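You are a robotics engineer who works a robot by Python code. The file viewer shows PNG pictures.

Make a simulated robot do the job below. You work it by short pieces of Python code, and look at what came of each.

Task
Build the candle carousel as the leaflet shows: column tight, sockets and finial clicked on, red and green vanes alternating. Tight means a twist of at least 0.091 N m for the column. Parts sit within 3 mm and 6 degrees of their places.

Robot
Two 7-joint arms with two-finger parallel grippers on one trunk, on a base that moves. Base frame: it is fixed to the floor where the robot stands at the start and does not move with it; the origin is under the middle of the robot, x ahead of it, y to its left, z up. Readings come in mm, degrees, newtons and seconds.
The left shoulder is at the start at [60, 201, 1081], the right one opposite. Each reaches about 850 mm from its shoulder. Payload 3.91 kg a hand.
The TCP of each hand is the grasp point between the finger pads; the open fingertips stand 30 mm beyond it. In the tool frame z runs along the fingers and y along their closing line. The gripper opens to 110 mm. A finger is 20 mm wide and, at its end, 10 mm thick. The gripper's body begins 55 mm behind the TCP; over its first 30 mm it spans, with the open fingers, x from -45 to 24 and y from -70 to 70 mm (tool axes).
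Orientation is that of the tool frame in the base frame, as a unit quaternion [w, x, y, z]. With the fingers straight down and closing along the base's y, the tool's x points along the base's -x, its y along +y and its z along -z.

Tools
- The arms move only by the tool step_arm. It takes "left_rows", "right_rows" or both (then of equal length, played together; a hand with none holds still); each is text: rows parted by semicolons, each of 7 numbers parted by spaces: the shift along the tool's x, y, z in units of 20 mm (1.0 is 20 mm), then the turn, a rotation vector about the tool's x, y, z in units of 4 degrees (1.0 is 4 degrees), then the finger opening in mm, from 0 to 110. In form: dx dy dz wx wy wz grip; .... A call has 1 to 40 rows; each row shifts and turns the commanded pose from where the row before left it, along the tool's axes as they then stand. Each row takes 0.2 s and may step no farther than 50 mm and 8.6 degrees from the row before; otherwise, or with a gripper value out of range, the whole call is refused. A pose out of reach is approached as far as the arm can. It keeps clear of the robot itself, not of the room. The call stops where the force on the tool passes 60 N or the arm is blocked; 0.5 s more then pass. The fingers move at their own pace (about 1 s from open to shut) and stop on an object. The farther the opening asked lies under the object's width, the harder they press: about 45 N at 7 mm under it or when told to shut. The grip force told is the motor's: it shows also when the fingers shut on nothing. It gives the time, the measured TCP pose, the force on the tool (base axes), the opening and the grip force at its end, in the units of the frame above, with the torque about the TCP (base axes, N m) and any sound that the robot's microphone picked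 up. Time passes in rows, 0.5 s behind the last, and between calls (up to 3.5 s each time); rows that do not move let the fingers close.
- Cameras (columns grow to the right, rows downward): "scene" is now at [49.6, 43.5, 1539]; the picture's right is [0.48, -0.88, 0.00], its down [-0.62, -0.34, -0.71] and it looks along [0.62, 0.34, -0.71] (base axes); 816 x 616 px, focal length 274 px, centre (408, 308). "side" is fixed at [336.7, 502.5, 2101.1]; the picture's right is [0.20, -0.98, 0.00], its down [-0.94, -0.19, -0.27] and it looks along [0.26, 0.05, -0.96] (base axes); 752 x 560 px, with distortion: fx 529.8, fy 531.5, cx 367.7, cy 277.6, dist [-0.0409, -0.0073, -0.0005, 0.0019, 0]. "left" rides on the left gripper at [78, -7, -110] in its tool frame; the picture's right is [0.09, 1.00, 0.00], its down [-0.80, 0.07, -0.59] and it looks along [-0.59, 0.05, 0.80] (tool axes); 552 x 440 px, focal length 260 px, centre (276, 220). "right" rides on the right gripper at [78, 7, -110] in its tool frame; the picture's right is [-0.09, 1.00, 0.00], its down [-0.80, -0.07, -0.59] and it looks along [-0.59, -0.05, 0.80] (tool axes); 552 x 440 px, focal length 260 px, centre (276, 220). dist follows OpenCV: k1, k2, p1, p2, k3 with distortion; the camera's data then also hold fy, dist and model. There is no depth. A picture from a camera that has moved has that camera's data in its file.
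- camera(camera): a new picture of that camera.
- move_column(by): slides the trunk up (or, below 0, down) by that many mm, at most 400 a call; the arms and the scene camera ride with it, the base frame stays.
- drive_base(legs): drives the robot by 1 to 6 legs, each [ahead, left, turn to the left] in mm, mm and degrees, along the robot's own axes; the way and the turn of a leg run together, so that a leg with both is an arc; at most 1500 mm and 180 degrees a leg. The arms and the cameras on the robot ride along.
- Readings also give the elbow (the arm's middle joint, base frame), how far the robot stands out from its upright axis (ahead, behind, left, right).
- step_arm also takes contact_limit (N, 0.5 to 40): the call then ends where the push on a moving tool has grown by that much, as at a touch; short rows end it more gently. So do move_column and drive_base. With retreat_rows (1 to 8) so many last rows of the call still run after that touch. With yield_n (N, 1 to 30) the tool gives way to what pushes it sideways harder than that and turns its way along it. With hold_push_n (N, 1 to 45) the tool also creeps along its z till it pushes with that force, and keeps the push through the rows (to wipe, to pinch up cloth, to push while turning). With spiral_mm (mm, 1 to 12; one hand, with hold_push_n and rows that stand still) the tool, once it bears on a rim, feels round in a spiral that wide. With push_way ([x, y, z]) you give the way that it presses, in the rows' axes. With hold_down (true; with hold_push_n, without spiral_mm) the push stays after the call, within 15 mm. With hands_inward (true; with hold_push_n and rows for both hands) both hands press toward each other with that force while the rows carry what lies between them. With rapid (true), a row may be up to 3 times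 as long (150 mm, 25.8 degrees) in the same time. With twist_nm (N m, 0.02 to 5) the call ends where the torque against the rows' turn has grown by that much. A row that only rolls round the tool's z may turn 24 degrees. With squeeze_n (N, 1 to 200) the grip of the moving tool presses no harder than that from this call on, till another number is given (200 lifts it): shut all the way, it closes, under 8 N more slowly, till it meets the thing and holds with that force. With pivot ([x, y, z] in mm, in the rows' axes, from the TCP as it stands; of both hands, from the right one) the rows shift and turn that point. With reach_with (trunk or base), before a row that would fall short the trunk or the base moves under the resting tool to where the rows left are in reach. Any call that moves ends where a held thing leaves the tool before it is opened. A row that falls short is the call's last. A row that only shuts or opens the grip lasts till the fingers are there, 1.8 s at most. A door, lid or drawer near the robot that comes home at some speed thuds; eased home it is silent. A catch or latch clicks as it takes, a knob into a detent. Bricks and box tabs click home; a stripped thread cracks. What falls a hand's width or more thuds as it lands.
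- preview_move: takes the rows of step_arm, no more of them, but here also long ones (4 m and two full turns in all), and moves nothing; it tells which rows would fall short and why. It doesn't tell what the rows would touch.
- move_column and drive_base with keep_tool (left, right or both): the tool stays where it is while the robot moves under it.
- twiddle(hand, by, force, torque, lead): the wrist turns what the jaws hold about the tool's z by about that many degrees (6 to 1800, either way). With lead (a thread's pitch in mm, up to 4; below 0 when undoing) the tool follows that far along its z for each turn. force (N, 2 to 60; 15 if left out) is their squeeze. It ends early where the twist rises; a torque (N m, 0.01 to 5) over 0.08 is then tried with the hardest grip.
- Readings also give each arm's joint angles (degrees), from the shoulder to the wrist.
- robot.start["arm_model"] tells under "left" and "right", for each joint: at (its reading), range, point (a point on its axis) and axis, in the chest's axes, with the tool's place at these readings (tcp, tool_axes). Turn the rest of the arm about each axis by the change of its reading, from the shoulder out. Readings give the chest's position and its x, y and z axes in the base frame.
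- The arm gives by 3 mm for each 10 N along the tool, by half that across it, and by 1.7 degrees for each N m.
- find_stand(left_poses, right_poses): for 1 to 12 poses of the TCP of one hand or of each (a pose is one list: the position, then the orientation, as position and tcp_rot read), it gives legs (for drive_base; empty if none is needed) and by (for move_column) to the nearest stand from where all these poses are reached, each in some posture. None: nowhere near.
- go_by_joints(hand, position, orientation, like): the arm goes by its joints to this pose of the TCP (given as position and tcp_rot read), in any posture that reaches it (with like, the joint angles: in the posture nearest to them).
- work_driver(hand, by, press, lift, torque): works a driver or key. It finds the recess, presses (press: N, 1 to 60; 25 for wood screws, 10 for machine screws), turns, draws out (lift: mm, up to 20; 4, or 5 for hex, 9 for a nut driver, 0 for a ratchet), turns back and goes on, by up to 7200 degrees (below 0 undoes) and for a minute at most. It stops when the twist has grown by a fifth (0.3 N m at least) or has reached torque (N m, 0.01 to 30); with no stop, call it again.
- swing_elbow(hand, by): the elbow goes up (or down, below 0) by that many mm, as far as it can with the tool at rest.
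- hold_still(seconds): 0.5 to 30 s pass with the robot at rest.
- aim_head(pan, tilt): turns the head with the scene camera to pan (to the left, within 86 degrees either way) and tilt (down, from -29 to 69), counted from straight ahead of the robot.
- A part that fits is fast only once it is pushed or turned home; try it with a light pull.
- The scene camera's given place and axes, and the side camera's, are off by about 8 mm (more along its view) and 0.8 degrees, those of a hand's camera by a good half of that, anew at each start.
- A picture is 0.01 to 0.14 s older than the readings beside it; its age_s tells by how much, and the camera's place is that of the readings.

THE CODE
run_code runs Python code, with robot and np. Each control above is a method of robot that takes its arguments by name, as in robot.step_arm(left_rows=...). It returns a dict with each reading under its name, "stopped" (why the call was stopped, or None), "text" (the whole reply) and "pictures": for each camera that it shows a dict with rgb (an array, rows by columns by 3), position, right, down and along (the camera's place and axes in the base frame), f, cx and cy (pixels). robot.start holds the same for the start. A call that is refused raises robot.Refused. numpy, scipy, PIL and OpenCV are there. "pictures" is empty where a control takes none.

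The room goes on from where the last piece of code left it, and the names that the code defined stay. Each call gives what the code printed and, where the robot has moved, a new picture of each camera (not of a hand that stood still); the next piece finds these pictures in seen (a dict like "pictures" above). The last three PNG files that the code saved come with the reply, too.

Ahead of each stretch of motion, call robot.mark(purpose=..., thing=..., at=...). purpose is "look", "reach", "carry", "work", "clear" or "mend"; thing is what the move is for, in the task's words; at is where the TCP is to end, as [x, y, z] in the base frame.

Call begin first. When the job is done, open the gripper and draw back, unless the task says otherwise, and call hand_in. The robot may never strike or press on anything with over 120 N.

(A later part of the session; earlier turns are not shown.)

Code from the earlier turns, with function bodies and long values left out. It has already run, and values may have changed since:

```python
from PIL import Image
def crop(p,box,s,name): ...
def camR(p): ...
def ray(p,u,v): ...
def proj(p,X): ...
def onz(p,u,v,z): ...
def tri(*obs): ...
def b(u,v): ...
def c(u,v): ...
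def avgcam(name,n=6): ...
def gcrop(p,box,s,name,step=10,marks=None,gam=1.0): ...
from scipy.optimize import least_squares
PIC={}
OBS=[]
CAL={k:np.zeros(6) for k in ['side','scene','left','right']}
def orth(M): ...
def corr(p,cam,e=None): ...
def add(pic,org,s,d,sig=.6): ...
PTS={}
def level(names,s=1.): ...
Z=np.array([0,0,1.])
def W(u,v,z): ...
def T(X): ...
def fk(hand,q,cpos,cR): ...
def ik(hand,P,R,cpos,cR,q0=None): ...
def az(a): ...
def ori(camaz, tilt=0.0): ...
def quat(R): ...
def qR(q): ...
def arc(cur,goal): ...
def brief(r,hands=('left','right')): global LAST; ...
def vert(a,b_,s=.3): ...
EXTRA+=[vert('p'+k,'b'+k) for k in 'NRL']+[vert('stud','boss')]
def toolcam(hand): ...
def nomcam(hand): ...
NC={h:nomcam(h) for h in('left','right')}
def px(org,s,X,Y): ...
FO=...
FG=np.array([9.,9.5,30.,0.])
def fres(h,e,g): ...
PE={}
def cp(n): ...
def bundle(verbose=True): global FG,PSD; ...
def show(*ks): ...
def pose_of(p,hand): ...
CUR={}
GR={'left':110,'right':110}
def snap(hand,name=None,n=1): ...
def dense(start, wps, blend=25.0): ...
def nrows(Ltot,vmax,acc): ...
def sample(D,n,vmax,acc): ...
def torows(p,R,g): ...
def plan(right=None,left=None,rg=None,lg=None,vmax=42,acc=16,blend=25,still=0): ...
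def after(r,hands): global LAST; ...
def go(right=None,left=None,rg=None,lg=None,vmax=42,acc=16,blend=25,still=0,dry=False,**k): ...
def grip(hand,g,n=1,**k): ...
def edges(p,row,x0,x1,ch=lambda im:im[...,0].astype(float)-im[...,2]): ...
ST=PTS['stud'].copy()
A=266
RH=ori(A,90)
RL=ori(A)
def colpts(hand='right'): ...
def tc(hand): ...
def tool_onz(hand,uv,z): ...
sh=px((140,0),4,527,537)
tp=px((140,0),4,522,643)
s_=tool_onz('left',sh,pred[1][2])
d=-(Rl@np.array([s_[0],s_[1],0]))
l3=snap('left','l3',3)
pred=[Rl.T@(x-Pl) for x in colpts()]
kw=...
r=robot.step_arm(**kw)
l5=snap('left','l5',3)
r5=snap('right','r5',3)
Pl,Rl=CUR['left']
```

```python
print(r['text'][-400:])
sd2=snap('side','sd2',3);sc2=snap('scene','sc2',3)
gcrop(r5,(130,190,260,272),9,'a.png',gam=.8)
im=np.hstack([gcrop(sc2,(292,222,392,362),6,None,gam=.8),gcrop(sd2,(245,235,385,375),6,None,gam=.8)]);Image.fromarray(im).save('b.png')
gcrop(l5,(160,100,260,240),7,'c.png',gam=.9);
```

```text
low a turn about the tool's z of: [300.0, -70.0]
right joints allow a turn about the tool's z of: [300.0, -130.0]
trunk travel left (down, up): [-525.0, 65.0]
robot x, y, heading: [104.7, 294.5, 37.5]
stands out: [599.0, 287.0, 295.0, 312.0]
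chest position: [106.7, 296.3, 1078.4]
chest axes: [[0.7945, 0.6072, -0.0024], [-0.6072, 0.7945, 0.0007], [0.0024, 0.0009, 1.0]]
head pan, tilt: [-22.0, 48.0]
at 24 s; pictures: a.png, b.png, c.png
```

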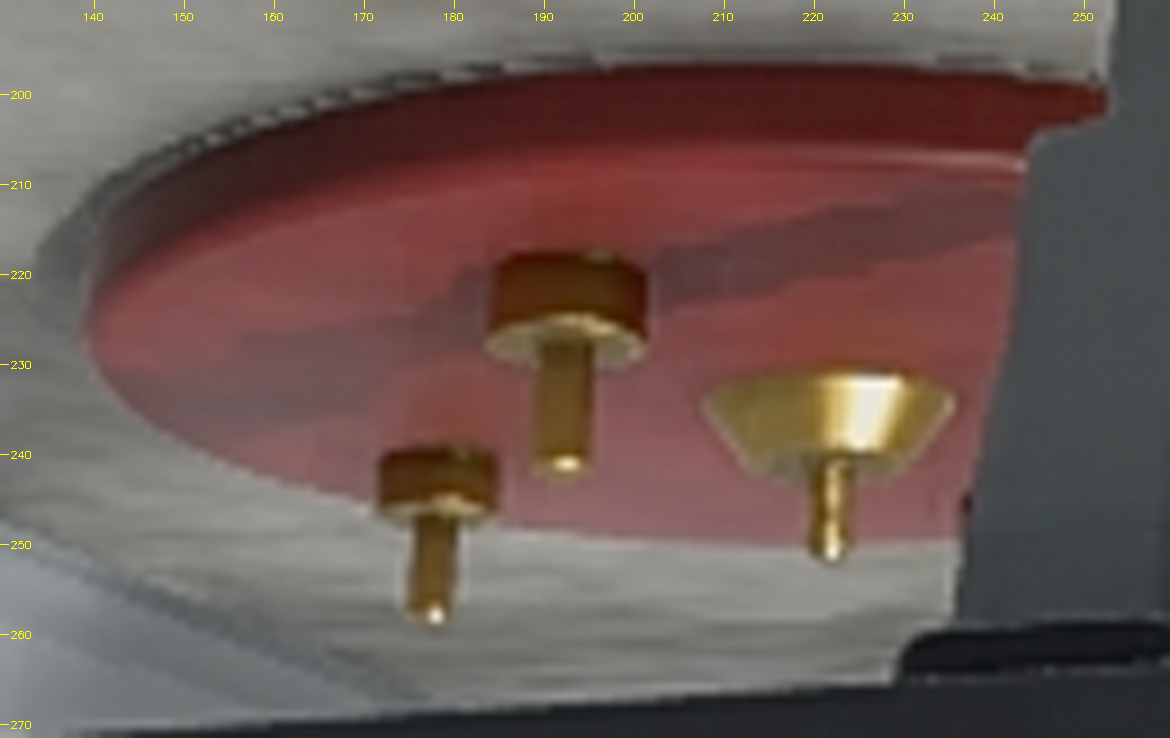

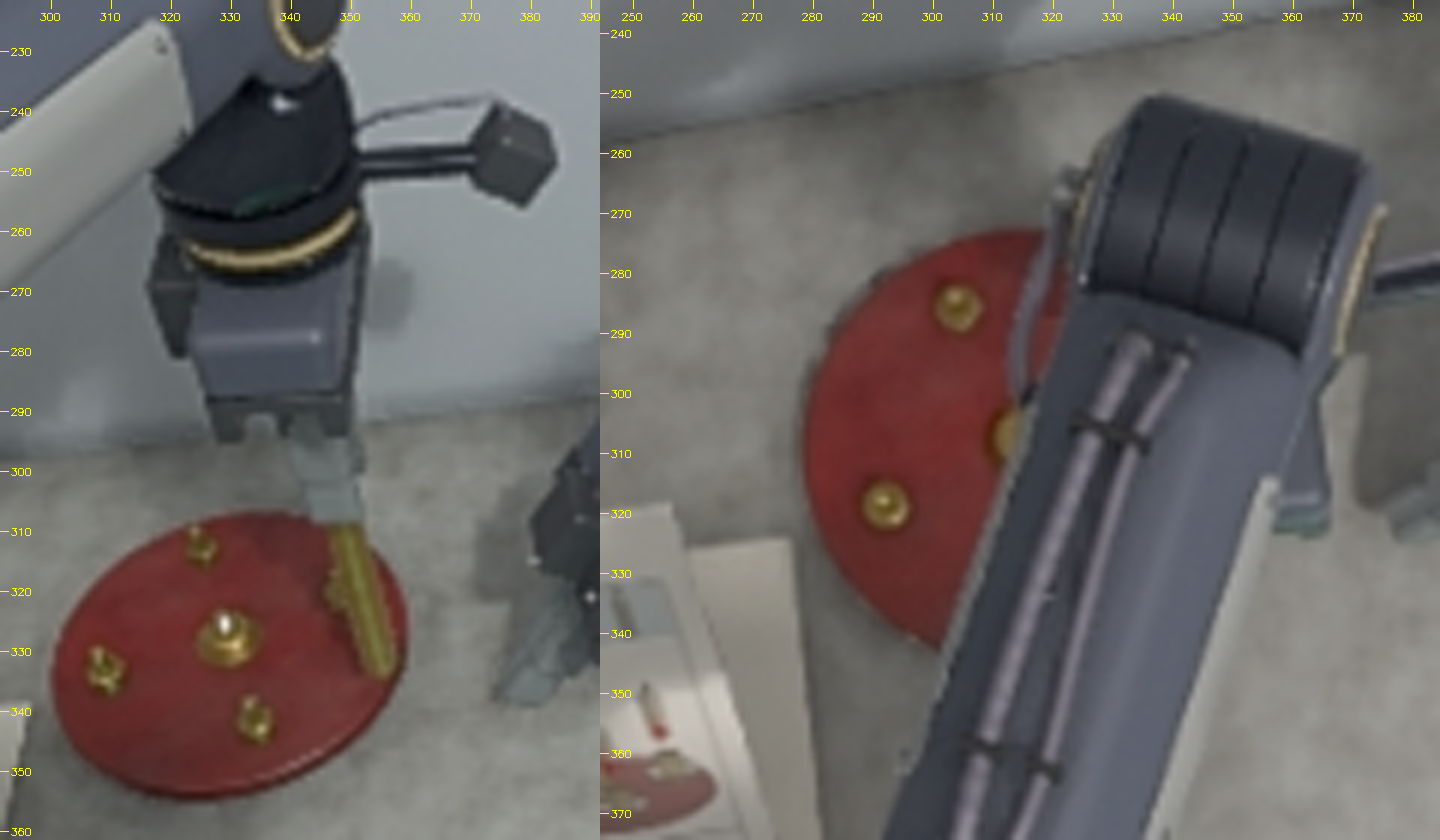

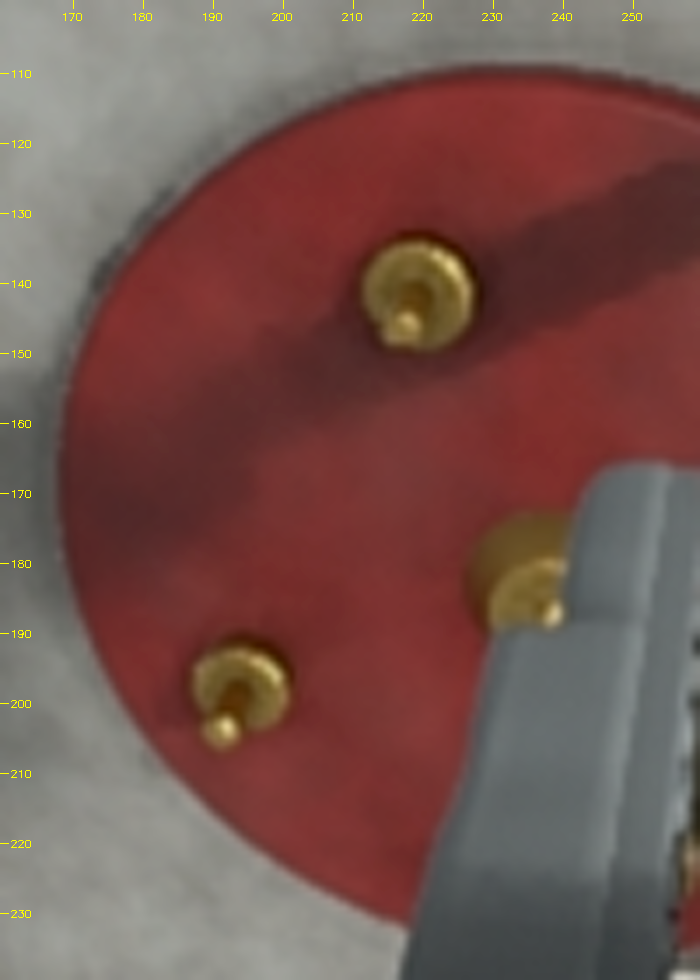

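```python
add('r5',(130,190),9,dict(bR2=(566,341),pR2=(563,470),bF2=(437,510),pF2=(430,617),stud2=(829,556),boss2=(830,464)),.5)
add('l5',(160,100),7,dict(bR2=(418,296),pR2=(401,330),bF2=(241,690),pF2=(221,732)),.5)
add('sd2',(245,235),6,dict(bF2=(958-600,307),bL2=(886-600,506)),.5)
add('sc2',(292,222),6,dict(bF2=(202,549),bL2=(106,671),bN2=(255,721),boss2=(227,637),stud2=(222,615)),.7)
def same_z(a,b_,s=.3): return lambda X,E:np.array([(X[a][2]-X[b_][2])/s]) if a in X and b_ in X else np.zeros(0)
EXTRA+=[same_z(k,k+'2') for k in('bR','bF','bL','pR','pF','stud','boss')]+[vert('pR2','bR2'),vert('pF2','bF2'),vert('stud2','boss2')]
def square(sfx):
    def f(X,E):
        c=X['boss'+sfx][:2];a=X['bR'+sfx][:2]-c;b_=X['bF'+sfx][:2]-c;l=X['bL'+sfx][:2]-c
        return np.r_[b_-[-a[1],a[0]],l+a,np.linalg.norm(a)-np.linalg.norm(X['bN'][:2]-X['boss'][:2])]/.3
    return f
EXTRA+=[square(''),square('2')]
import inspect
src_prior=None
PEP=np.array([.9,.9,.9,.12,.12,.12])
def bundle(verbose=True):
    global FG,PSD
    cams=list(CAL); cnt={}
    for o in OBS: cnt.setdefault(o[1],[]).append(o)
    names=[k for k in cnt if len(cnt[k])>=2]
    X0=[PTS[k] if k in PTS else tri(*[(cp(o[0]),o[2],o[3]) for o in cnt[k]])[0] for k in names]
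    bypic={}
    for o in OBS:
        if o[1] in names: bypic.setdefault(o[0],[]).append(o)
    pics=list(bypic);n1=24;n2=n1+4;n3=n2+6*len(pics)
    OB={pn:(np.array([names.index(o[1]) for o in os_]),np.array([o[2:4] for o in os_]),np.array([o[4] for o in os_])[:,None]) for pn,os_ in bypic.items()}
    cache={}
    def res(x,det=False):
        E={c:x[6*i:6*i+6] for i,c in enumerate(cams)};XX=x[n3:].reshape(-1,3);X=dict(zip(names,XX));g=x[n1:n2]
        r=[];D=[]
        for j,pn in enumerate(pics):
            pe=x[n2+6*j:n2+6*j+6];c=PIC[pn][0];e=E[c]+pe;ii,uv,sg=OB[pn]
            key=(e.tobytes(),XX[ii].tobytes())
            if cache.get(pn,(None,))[0]!=key: cache[pn]=(key,np.atleast_2d(proj(corr(PIC[pn][1],c,e),XX[ii]))-uv)
            d=cache[pn][1];r.append((d/sg).ravel());r.append(pe/(PEP*(.03 if c=='side' else 1)))
            if det: D+=[(pn,names[i],dd) for i,dd in zip(ii,d)]
        for c in cams:
            r.append(E[c]/([5,5,8,.5,.5,.5] if c in('side','scene') else [2.7,2.7,4,.3,.3,.3]))
        for h in NC:
            key=(E[h].tobytes(),g.tobytes())
            if cache.get(h,(None,))[0]!=key: cache[h]=(key,fres(h,E[h],g)/.5)
            r.append(cache[h][1])
        r.append((g-[9.5,10,30,0])/[2,2,1,.5])
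        for f in EXTRA: r.append(np.atleast_1d(f(X,E)))
        return D if det else np.concatenate(r)
    x0=np.r_[np.concatenate([CAL[c] for c in cams]),FG,np.concatenate([PE.get(p,np.zeros(6)) for p in pics]),np.ravel(X0)]
    s=least_squares(res,x0,loss='soft_l1',f_scale=2.,x_scale='jac',max_nfev=20)
    for i,c in enumerate(cams): CAL[c]=s.x[6*i:6*i+6]
    FG=s.x[n1:n2];PE.update(zip(pics,s.x[n2:n3].reshape(-1,6)));PTS.update(zip(names,s.x[n3:].reshape(-1,3)))
    C=np.sqrt(np.diag(np.linalg.pinv(s.jac.T@s.jac)))
    PSD=dict(zip(names,C[n3:].reshape(-1,3)))
    if verbose:
        for i,c in enumerate(cams):
            if c in NC: print(c,CAL[c],'+-',C[6*i:6*i+6])
        D=res(s.x,True);print('rms',np.sqrt(np.mean([d[2]**2 for d in D])).round(2),'FG',FG,[np.abs(fres(h,CAL[h],FG)).max().round(1) for h in NC])
        print([(d[0],d[1],d[2].round(1).tolist()) for d in D if np.abs(d[2]).max()>1.3])
EXTRA.append(lambda X,E:np.array([(X['cend'][2]-907.2)/.8]))
bundle();show('stud','boss','bR','pR','stud2','boss2','bR2','bF2','bL2','pR2','cend');print({k:PE[k] for k in('l2','l3','l5','r5')})
q=cp('r5');o_=PTS['bR2']
def onvert(q,uv,X):
    # point of the ray in the upright plane through X that faces the camera
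    o,d=ray(q,*uv);n=X-o;n[2]=0;n/=np.linalg.norm(n);return o+d*((X-o)@n)/(d@n)
f=lambda a,b_,X:np.linalg.norm(onvert(q,px((130,190),9,*a),X)-onvert(q,px((130,190),9,*b_),X))
print('collar dia',f((486,340),(648,340),o_),'pin',f((537,400),(593,400),o_),'stud',f((809,510),(852,510),PTS['boss2']),'collar foot z',onvert(q,px((130,190),9,495,278),o_)[2],'boss foot',onvert(q,px((130,190),9,703,403),PTS['boss2'])[2])
print('leaflet',T(tri((cp('sd0'),257,319),(cp('sc1'),255.5,281))[0]))
Pl,Rl=CUR['left'];q=cp('sc2')
def onplane(q,uv,X,n):
    o,d=ray(q,*uv);return o+d*((X-o)@n)/(d@n)
print('cam outline in tool',[ (Rl.T@(onplane(q,px((292,222),6,*xy),Pl+Rl@[0,-7,0],Rl[:,1])-Pl)).round() for xy in[(557,160),(525,208),(470,170),(495,102),(148,290)]])
```

```text
left [ 1.77  2.73 -1.68  0.03 -0.06  0.04] +- [0.34 0.64 0.83 0.14 0.12 0.09]
right [ 1.58 -1.94 -6.22  0.    0.32  0.17] +- [0.34 0.63 0.81 0.14 0.11 0.09]
rms 0.28 FG [ 9.33  9.63 30.59  0.83] [np.float64(1.4), np.float64(1.8)]
[('sd0', 'cend', [-1.6, -0.1])]
stud [744.  313.8 925.2]; boss [744.1 313.9 913.7]; bR [763.5 259.3 913.7]; pR [763.5 259.3 927.4]; stud2 [787.4 390.1 925.3]; boss2 [787.4 390.1 913.7]; bR2 [803.9 334.6 913.7]; bF2 [842.9 406.6 913.6]; bL2 [770.9 445.6 913.8]; pR2 [803.9 334.7 927.4]; cend [ 633.7 -179.3  907.3]; 
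{'l2': array([-0.14, -0.12, -0.39,  0.02, -0.02,  0.03]), 'l3': array([-0.22, -0.21, -0.12,  0.03, -0.02, -0.03]), 'l5': array([ 0.27, -0.12,  0.03,  0.01,  0.03,  0.01]), 'r5': array([-0.08, -0.34,  0.1 ,  0.03, -0.01, -0.  ])}
collar dia 16.167808386299203 pin 5.540609820748422 stud 5.327977377263437 collar foot z 906.99453941537 boss foot 905.8077726560193
leaflet [ 728.19  484.81 1157.86]
cam outline in tool [array([ 101.,   -7., -122.]), array([  88.,   -7., -103.]), array([  70.,   -7., -120.]), array([  82.,   -7., -147.]), array([-52.,  -7., -75.])]
at 24 s; pictures: none, as the robot has not moved
```

```python
ST=PTS['stud2'].copy()
Rh=ori(274,35);Ch=ST+70*az(240);Ch[2]=906.5;Ph=Ch-Rh@np.array([9.3,0,30])
Pl,Rl=CUR['left'];Pr,Rr=CUR['right']
tgtL=np.array([ST[0],ST[1],925.3+7+141.6])
robot.mark(purpose='mend',thing='column',at=tgtL.tolist())
r=go(right=[((Pr+Ph)/2+[0,0,10],Rh),(Ph+[0,0,4],Rh)],left=[((Pl+tgtL)/2+[0,0,4],RL),(tgtL,RL)],vmax=24,acc=8,still=1)
l6=snap('left','l6',3);r6=snap('right','r6',3)
def circ(c,r,n=40,R=np.eye(3)):
    a=np.linspace(0,2*np.pi,n,endpoint=False);return np.array(c)+np.c_[r*np.cos(a),r*np.sin(a),0*a]@R.T
Pl,Rl=CUR['left']
gcrop(l6,(190,40,370,200),7,'a.png',step=20,gam=.9,marks=np.vstack([proj(tc('left'),circ([0,0,141.6],7.8,16)),proj(cp('l6'),[PTS[k] for k in('stud2','boss2','bR2','bF2','bL2')])]))
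gcrop(r6,(110,170,280,280),7,'b.png',step=20,gam=.8,marks=proj(cp('r6'),[PTS[k] for k in('stud2','boss2','pF2','pR2')]+[Pl+Rl@[0,0,141.6]]));
```

```text
t 26.6  {"left joints allow a turn about the tool's z of": [280.0, -80.0], "right joints allow a turn about the tool's z of": [290.0, -140.0]}
  right [752.9 318.9 939.9] rd [ 0.1  2.9 -1.2] F [ 0.2  0.1 -0.5] M [-0.01  0.   -0.01] grip 0.1 34.4 q [-17, 47, -19, 89, 41, 45, -104] elb [ 553.  105. 1322.]
  left [ 789.2  390.1 1073.1] rd [0.2 1.3 1.5] F [-0.2 -0.7  0. ] M [0.01 0.01 0.03] grip 15.3 45.0 q [-21, 59, 12, 41, -28, 91, 102] elb [ 488.  475. 1279.]
   err [-0.2 -1.  -0.5] [-0.06 -0.12  0.01]
   err [ 1.8  0.  -0.8] [ 0.05  0.48 -0.48]
at 27 s; pictures: scene, right, left, side, a.png, b.png
```

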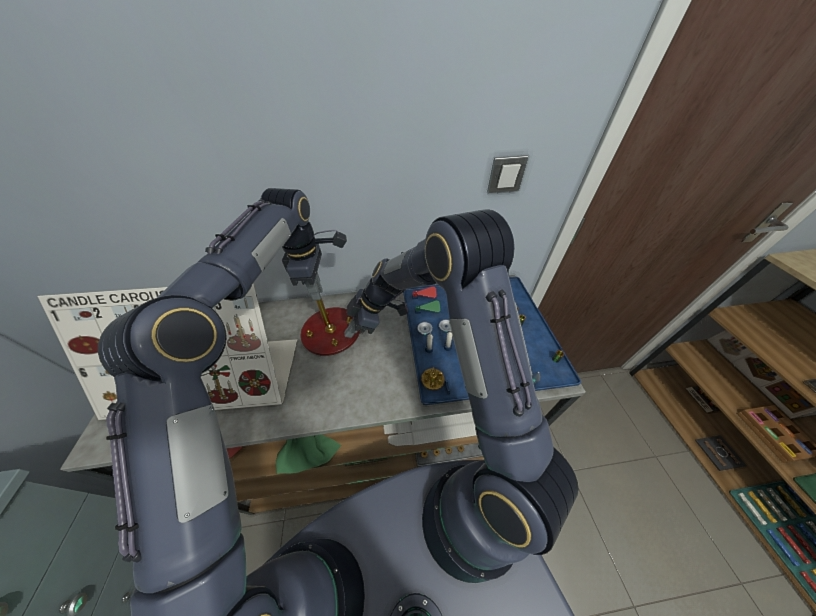

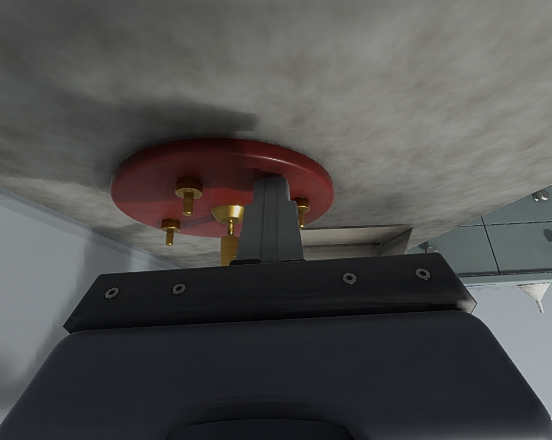

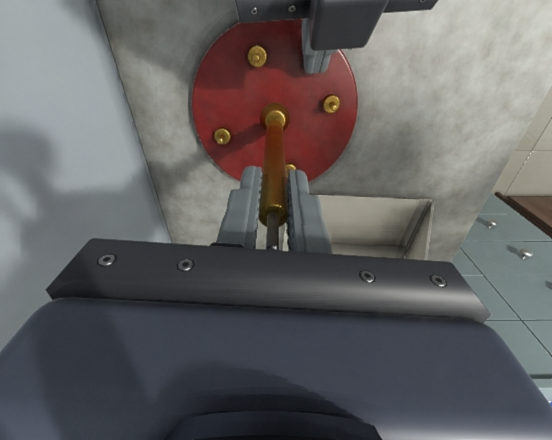

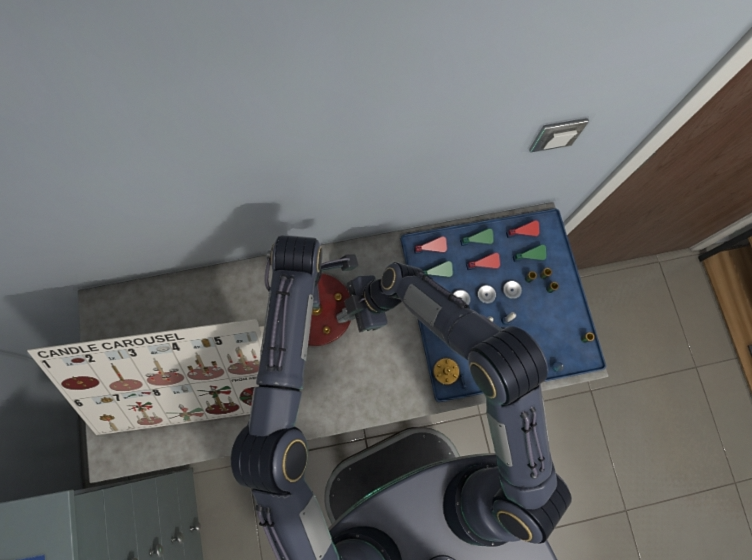

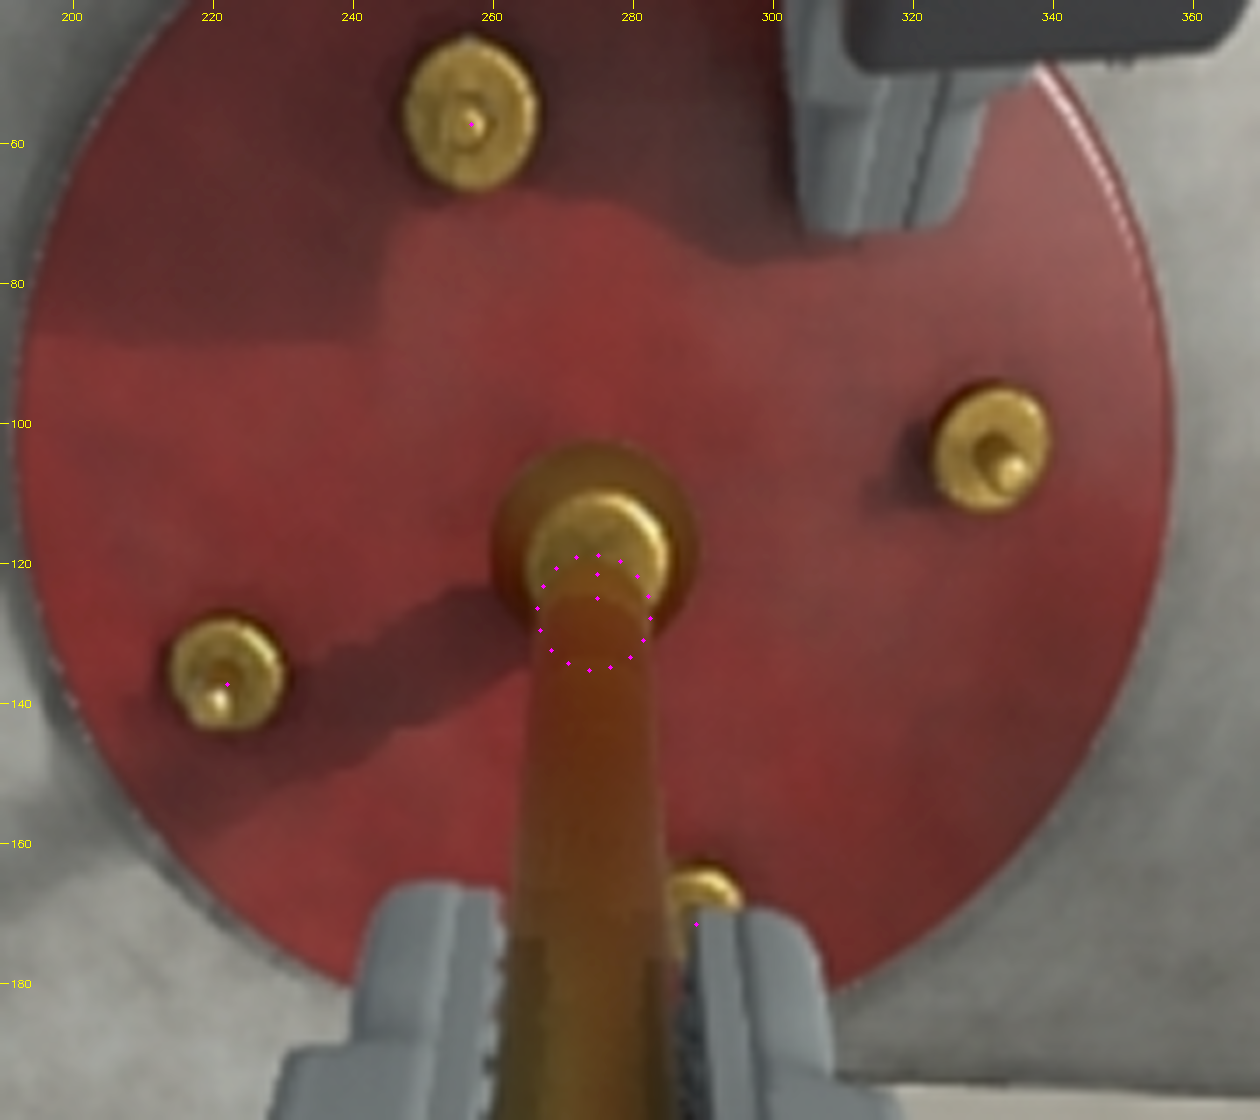

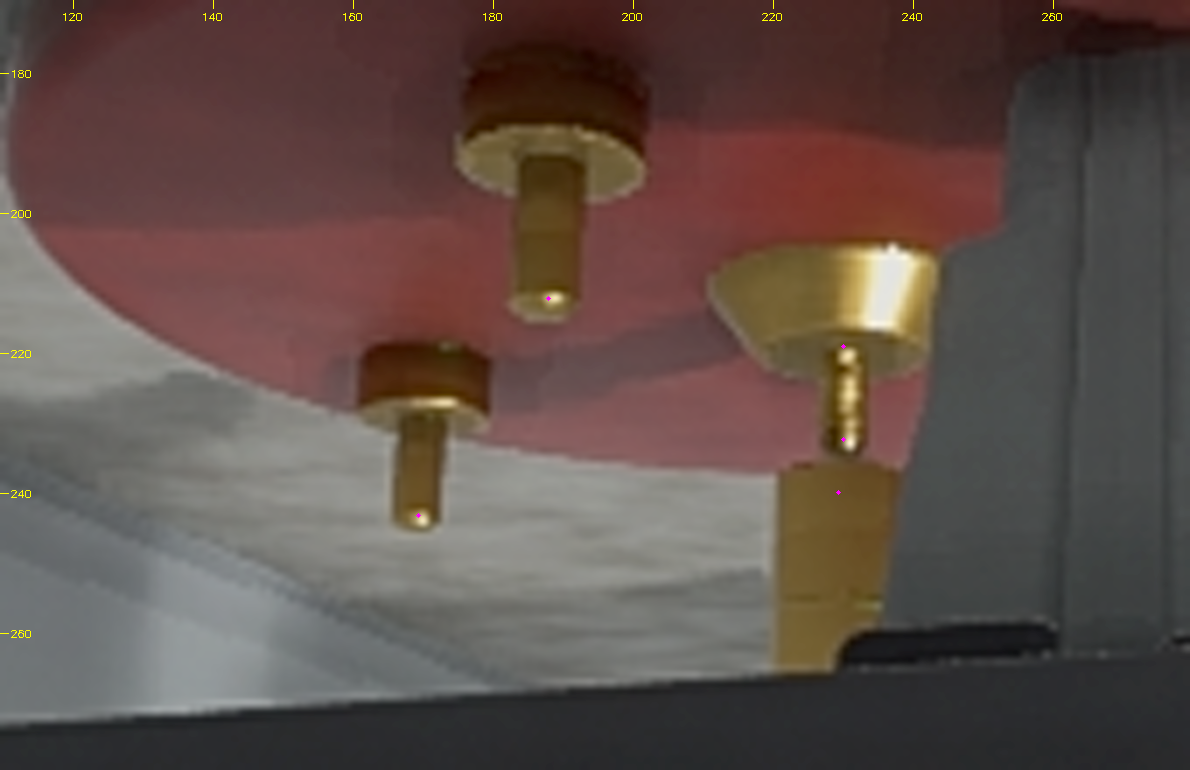

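```python
im=np.hstack([gcrop(l6,(255,100,295,150),16,None,gam=1.),gcrop(r6,(210,205,250,255),16,None,gam=.9)]);Image.fromarray(im).save('a.png')
add('l6',(190,40),7,dict(bR2=(471,114),bN2=(990,449),bF2=(227,673),pN2=(1008,470),pF2=(213,706),boss2=(598,562)),.4)
add('r6',(110,170),7,dict(bR2=(551,163),pR2=(541,306),bF2=(424,416),pF2=(417,521),stud2=(844,448),boss2=(847,357)),.4)
add('l6',(190,40),7,dict(cb=(594,614)),.4);add('r6',(110,170),7,dict(cb=(844,476)),.4)
EXTRA.append(same_z('bN','bN2'))
bundle();show('stud2','cb');print(T(PTS['stud2']-PTS['cb']),PE['l6'],PE['r6'])
```

```text
left [ 1.79  2.73 -1.66  0.04 -0.06  0.04] +- [0.34 0.64 0.82 0.14 0.12 0.09]
right [ 1.68 -2.06 -6.03 -0.01  0.29  0.18] +- [0.32 0.62 0.79 0.13 0.11 0.08]
rms 0.27 FG [ 9.33  9.63 30.68  0.82] [np.float64(1.4), np.float64(1.8)]
[('sd0', 'cend', [-1.6, -0.1])]
stud2 [787.2 389.2 925.7]; cb [787.7 392.1 928.3]; 
[-0.5  -2.86 -2.59] [ 0.05  0.64 -0.2  -0.05  0.01 -0.01] [-0.   -0.54  0.6   0.04 -0.04  0.01]
at 27 s; pictures: a.png
```

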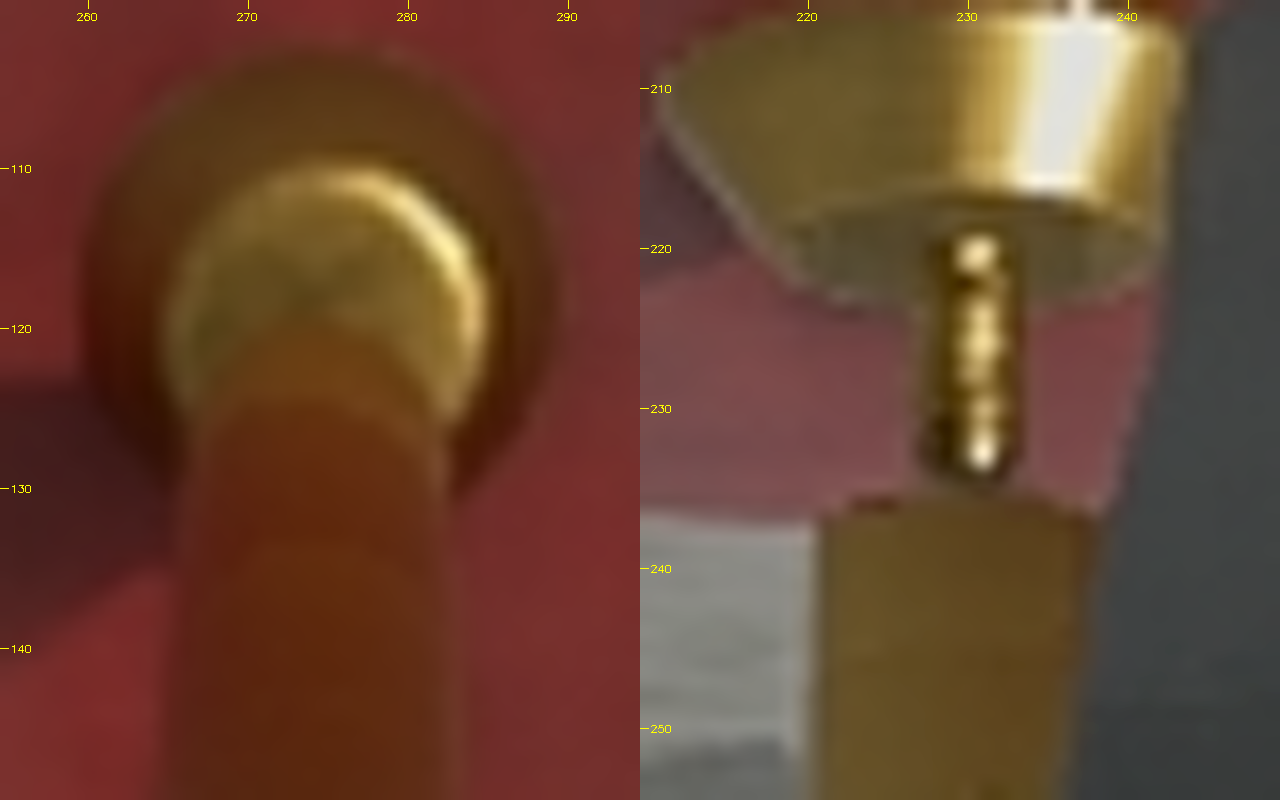

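```python
def rowW(hand,d,g=None,w=(0,0,0)):
    x=CUR[hand][1].T@np.array(d,float)/20;g=GR[hand] if g is None else g
    return '%.4f %.4f %.4f %.4f %.4f %.4f %.1f'%(*x,*w,g)
def zeros(hand,n): return '; '.join(['0 0 0 0 0 0 %.1f'%GR[hand]]*n)
robot.mark(purpose='work',thing='base',at=(CUR['right'][0]-[0,0,3.5]).tolist())
dn=(CUR['right'][1].T@-Z).tolist()
r=robot.step_arm(right_rows=rowW('right',[0,0,-2])+'; '+zeros('right',4),hold_push_n=12,push_way=dn,hold_down=True);after(r,['right'])
robot.mark(purpose='carry',thing='column',at=(CUR['left'][0]+W(-.5,-2.9,-4)).tolist())
r=robot.step_arm(left_rows='; '.join([rowW('left',W(-.4,-2.0,-.3)),rowW('left',W(-.1,-.8,-.9))]+[rowW('left',W(0,0,-1.2))]*7),contact_limit=3);after(r,['left','right'])
l7=snap('left','l7',2);r7=snap('right','r7',2)
im=np.hstack([gcrop(l7,(255,100,295,150),16,None,gam=1.),gcrop(r7,(210,205,250,255),16,None,gam=.9)]);Image.fromarray(im).save('a.png')
```

```text
t 27.8  {'left_mean force': [-0.08, 0.0, -0.14], 'right_mean force': [-1.28, -2.35, 14.74], 'right_still pressing with': 12, "right joints allow a turn about the tool's z of": [290.0, -140.0]}
  right [753.3 319.8 939.1] rd [ 0.6  0.9 -2.7] F [-2.2 -1.3 11.5] M [0.06 0.04 0.01] grip 0.1 35.3 q [-16, 48, -18, 89, 41, 45, -105] elb [ 553.  106. 1320.]
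t 30.1  {'right_still pressing with': 12, "left joints allow a turn about the tool's z of": [280.0, -80.0]}
  left [ 788.4  387.  1064.2] rd [-0.8  0.6  2.2] F [0.4 0.1 0.2] M [ 0.06 -0.03  0.04] grip 15.3 44.8 q [-21, 59, 12, 43, -28, 89, 102] elb [ 489.  479. 1281.]
  right [753.3 319.9 939.1] rd [ 0.6  0.8 -2.7] F [-2.5 -1.4 11.3] M [0.05 0.1  0.  ] grip 0.1 34.8 q [-17, 48, -18, 89, 41, 45, -105] elb [ 553.  104. 1324.]
at 30 s; pictures: scene, left, side, a.png
```

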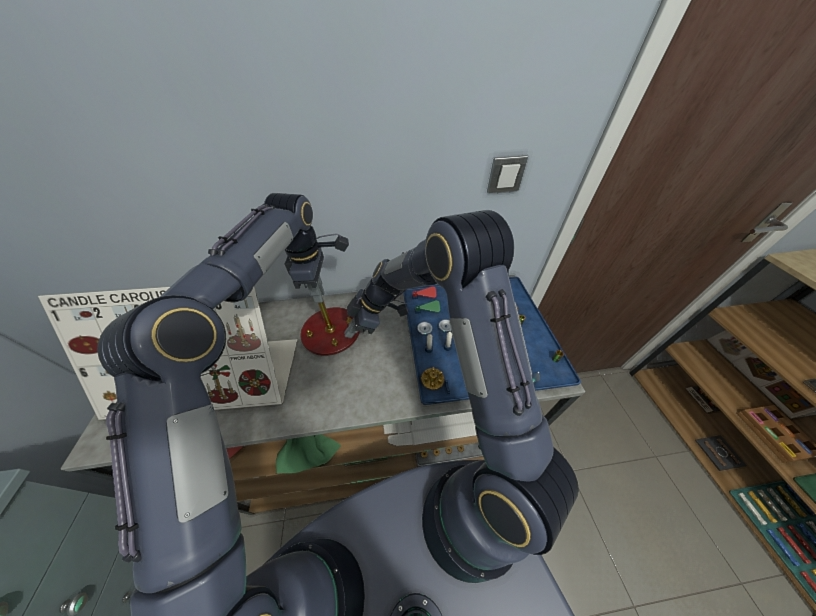

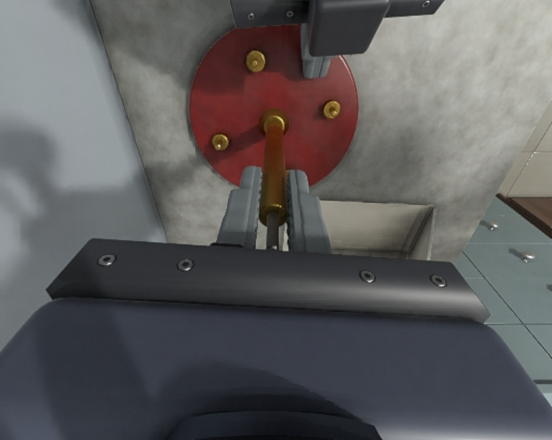

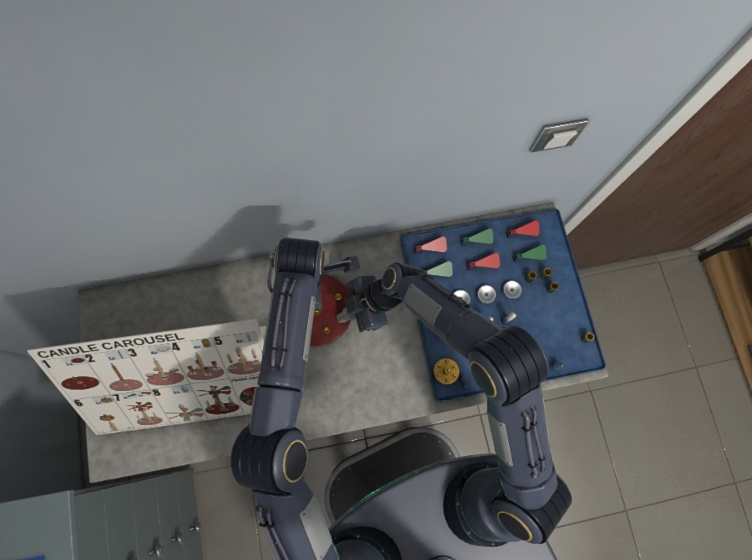

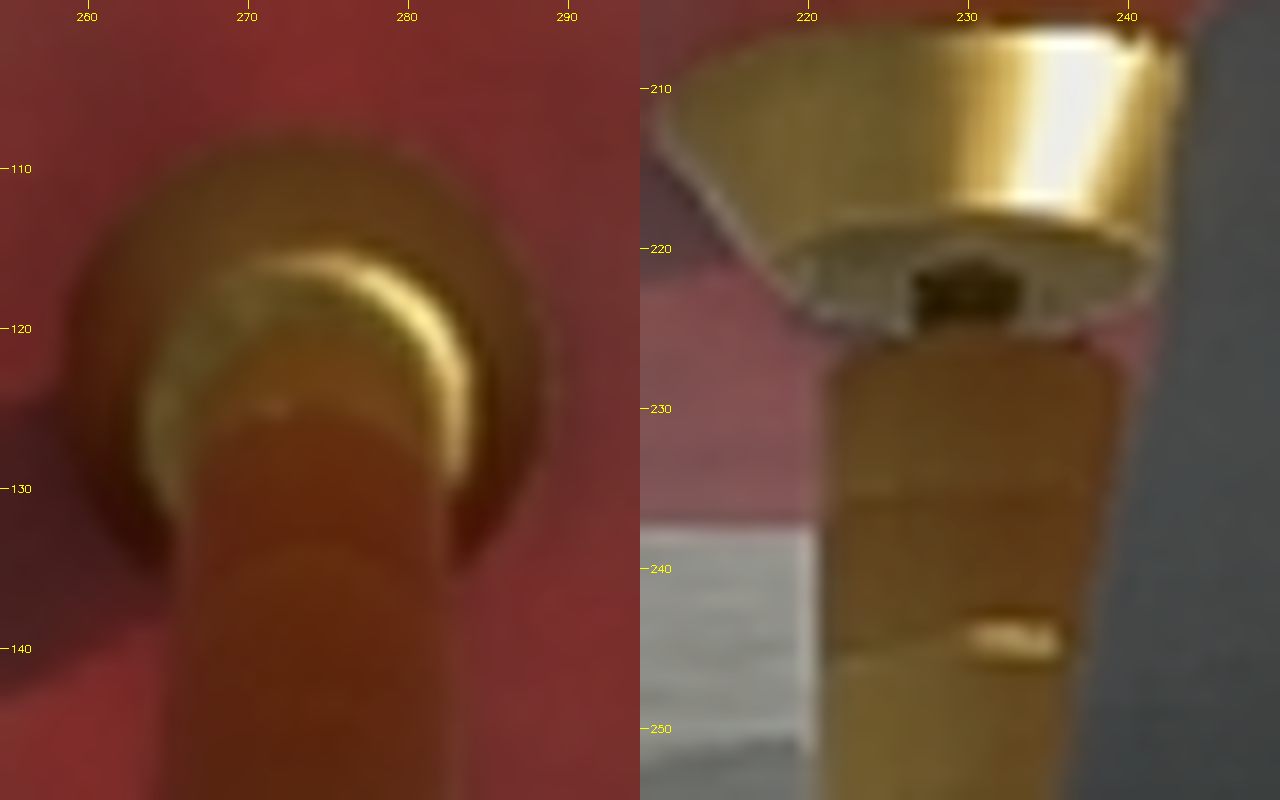

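```python
robot.mark(purpose='work',thing='column',at=(CUR['left'][0]-[0,0,4]).tolist())
rows=['0 0 0 0 0 0 0']*2+['0 0 0 0 0 2.5 0']+['0 0 0 0 0 5.5 0']*11+['0 0 0 0 0 2.5 0']
r=robot.step_arm(left_rows='; '.join(rows),hold_push_n=5,twist_nm=.12);after(r,['left','right'])
r8=snap('right','r8',2)
gcrop(r8,(200,195,260,255),14,'a.png',gam=.9);
```

```text
t 33.8  {'right_still pressing with': 12, "left joints allow a turn about the tool's z of": [20.0, -340.0]}
  left [ 789.3  389.  1061.2] rd [0.2 1.3 2.5] F [2.7 5.3 5.5] M [ 0.14 -0.22 -0.02] grip 15.3 44.9 q [-12, 63, 41, 44, -52, 94, -152] elb [ 503.  513. 1244.]
  right [753.6 319.  938.5] rd [ 0.3  1.9 -2.1] F [-1.7 -1.9 11.5] M [0.02 0.06 0.  ] grip 0.1 34.9 q [-17, 48, -18, 89, 41, 44, -105] elb [ 553.  104. 1324.]
at 34 s; pictures: scene, left, side, a.png
```

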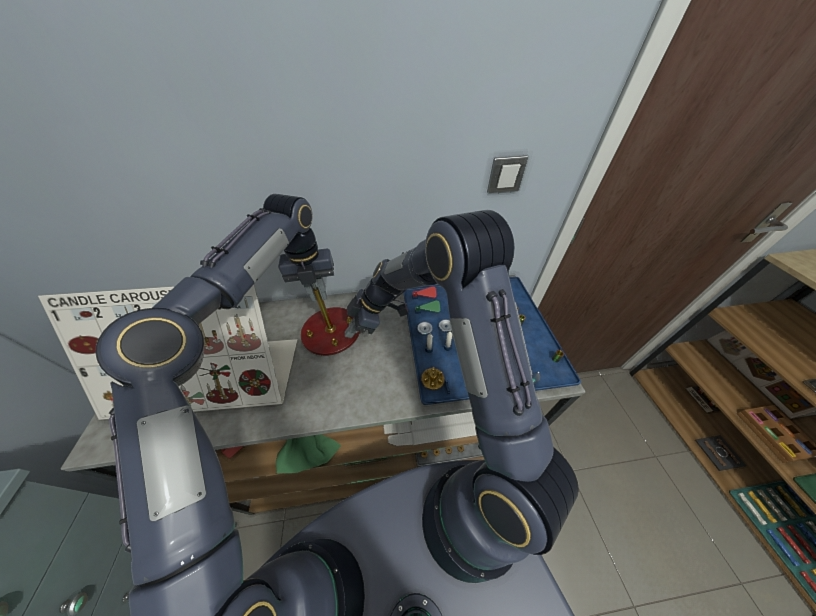

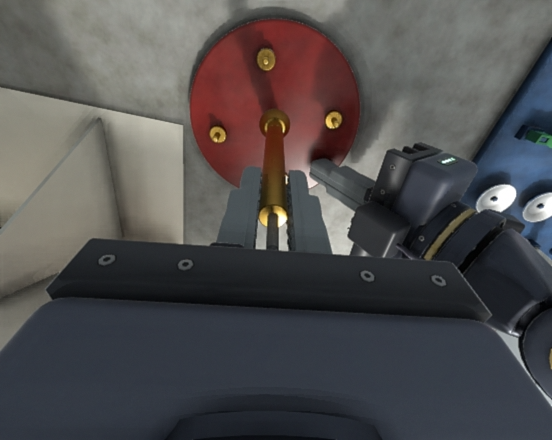

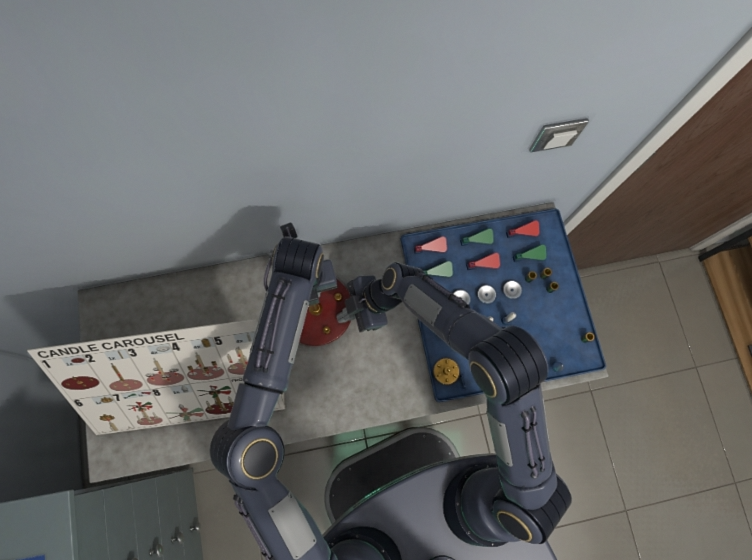

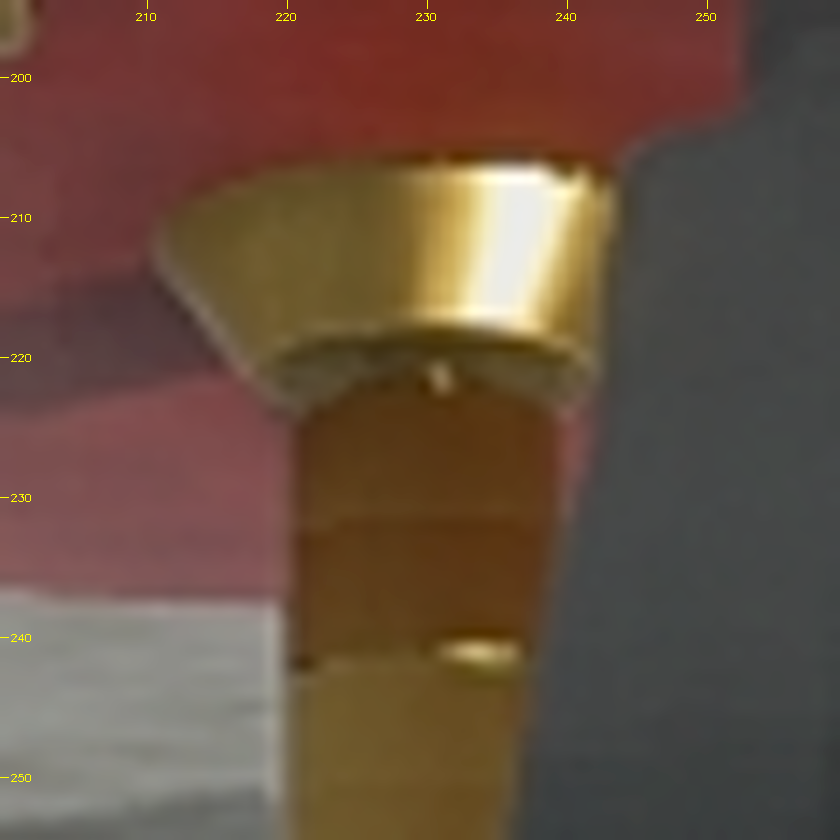

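```python
r=robot.twiddle(hand='left',by=1200,force=12,lead=1.0);after(r,['left','right']);print(r['text'][:200]);GR['left']=r['left_grip_width']
r8=snap('right','r9',2)
gcrop(r8,(200,195,260,255),14,'a.png',gam=.9);
```

```text
t 103.9 STOP it turns too hard, or the strokes slip, at about 0.30 N m {'left_mean force': [-0.11, 0.31, -0.51], 'right_mean force': [-1.32, -2.18, 12.89], 'right_still pressing with': 12, 'fingers rolled': 824.0, 'strokes': 8}
  left [ 786.9  389.3 1057.6] rd [-1.   0.6  0.5] F [-0.1  0.1  0.3] M [ 0.03  0.02 -0.02] grip 25.0 0.1 q [-20, 59, 14, 44, -30, 88, -104] elb [ 489.  485. 1277.]
  right [753.6 319.2 938.1] rd [ 0.4  1.7 -1.7] F [-1.9 -1.2 12.6] M [0.11 0.07 0.01] grip 0.1 35.0 q [-16, 48, -18, 89, 41, 45, -105] elb [ 553.  106. 1317.]
time: 103.9
left_position: [576.9, 661.0, 1058.1]
left_tcp_rot: [0.001, 0.762, 0.647, -0.001]
left_contact_force: [-0.1, 0.1, 0.3]
left_mean force: [-0.11, 0.31, -0.51]
left_wrist_torque: [0.02, 0.03,
at 104 s; pictures: scene, left, side, a.png
```

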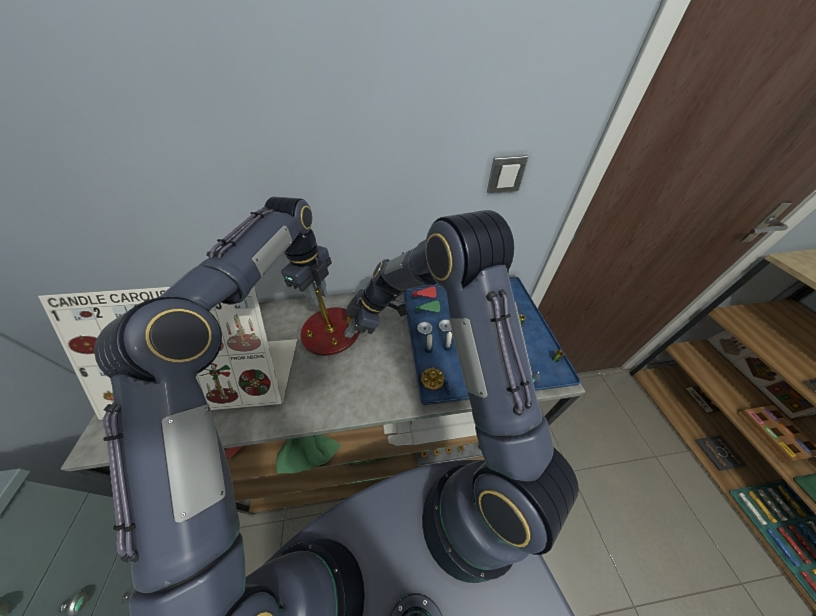

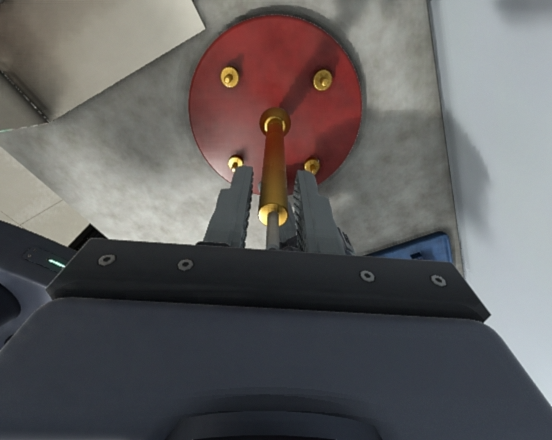

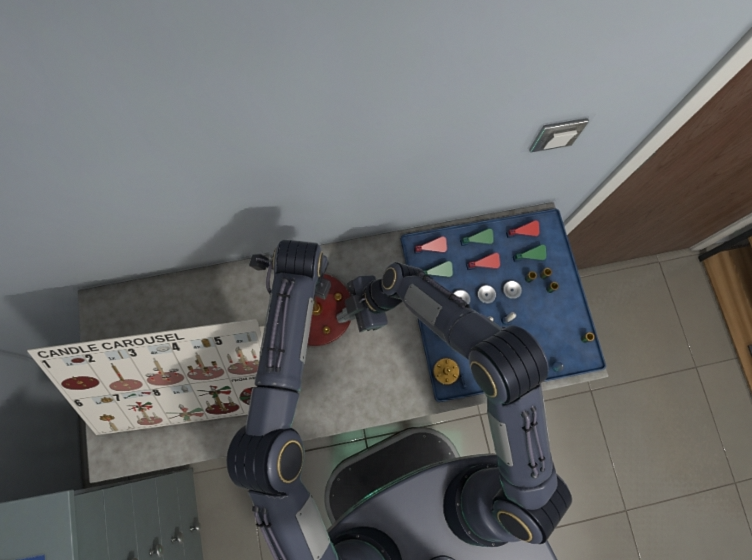

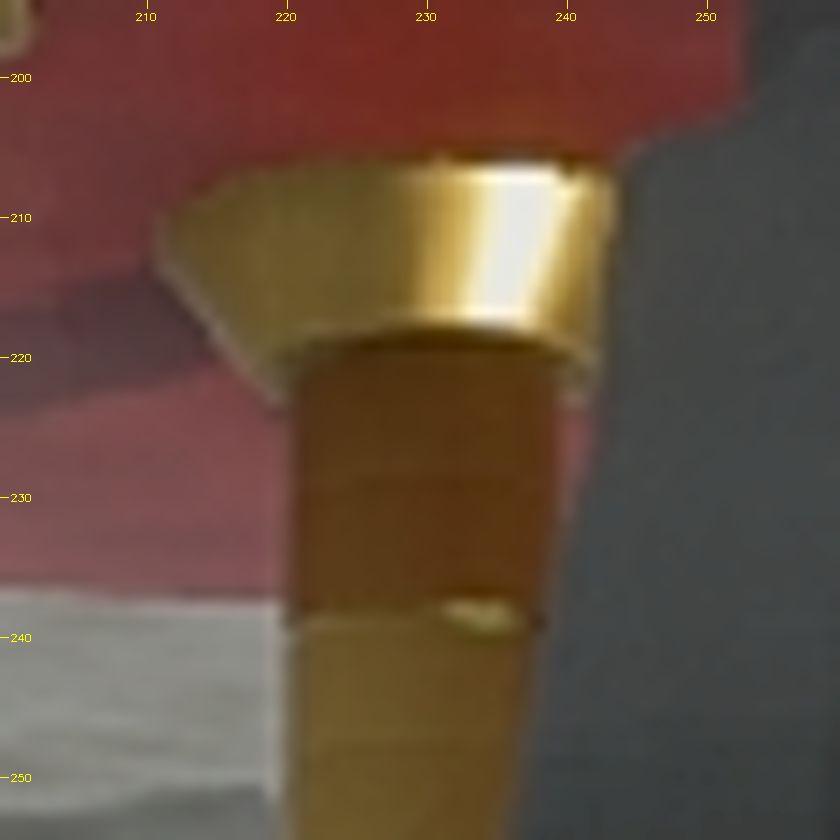

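```python
robot.mark(purpose='work',thing='column',at=CUR['left'][0].tolist())
r=grip('left',0,squeeze_n=30);m0=r['left_wrist_torque']
r=robot.step_arm(left_rows='; '.join(['0 0 0 0 0 0.1 0']*12),twist_nm=.12);after(r,['left','right']);print(m0,r['left_wrist_torque'],r['text'][:300])
print(np.degrees(np.arctan2(*T(CUR['left'][1][:,0])[[1,0]])))
```

```text
t 104.9  {'left_mean force': [-0.19, 0.03, 0.78], 'right_mean force': [-1.42, -1.88, 12.93], 'right_still pressing with': 12, "left joints allow a turn about the tool's z of": [70.0, -300.0]}
  left [ 786.9  389.3 1058.2] rd [-1.   0.6  0.4] F [0.9 0.8 1.4] M [ 0.01 -0.02  0.04] grip 15.2 27.8 q [-20, 59, 14, 44, -30, 88, -104] elb [ 489.  485. 1277.]
t 107.4 STOP stopped in row 5 (left hand): the torque grew by the amount asked; the commanded pose is now the measured one {'right_still pressing with': 12, "left joints allow a turn about the tool's z of": [70.0, -300.0], 'stopped in row 5 (left hand)': 'the torque grew by the amount asked; the commanded pose is now the measured one'}
  left [ 787.   390.4 1058.6] rd [-1.2 -0.6 -0. ] F [-0.   0.7 -0.1] M [-0.03 -0.06  0.04] grip 15.2 27.9 q [-20, 59, 14, 44, -30, 88, -106] elb [ 489.  485. 1277.]
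  right [753.6 319.1 938.2] rd [ 0.4  1.7 -1.8] F [-2.2 -1.1 13.6] M [0.07 0.07 0.02] grip 0.1 34.5 q [-16, 48, -18, 89, 41, 45, -105] elb [ 553.  106. 1317.]
[0.02, -0.01, 0.04] [0.0, -0.07, 0.04] time: 107.4
left_position: [576.8, 660.8, 1058.6]
left_tcp_rot: [-0.001, 0.769, 0.639, -0.001]
left_contact_force: [-0.3, 0.6, -0.1]
left_wrist_torque: [0.0, -0.07, 0.04]
left_grip_width: 15.2
left_gripper_force: 27.9
left_joint angles: [-19.7, 59.2, 14.5, 44.5, -30.0, 87.9, -105.9]
left_elbow: [266
56.70018485241615
at 107 s; pictures: scene, left, side
```

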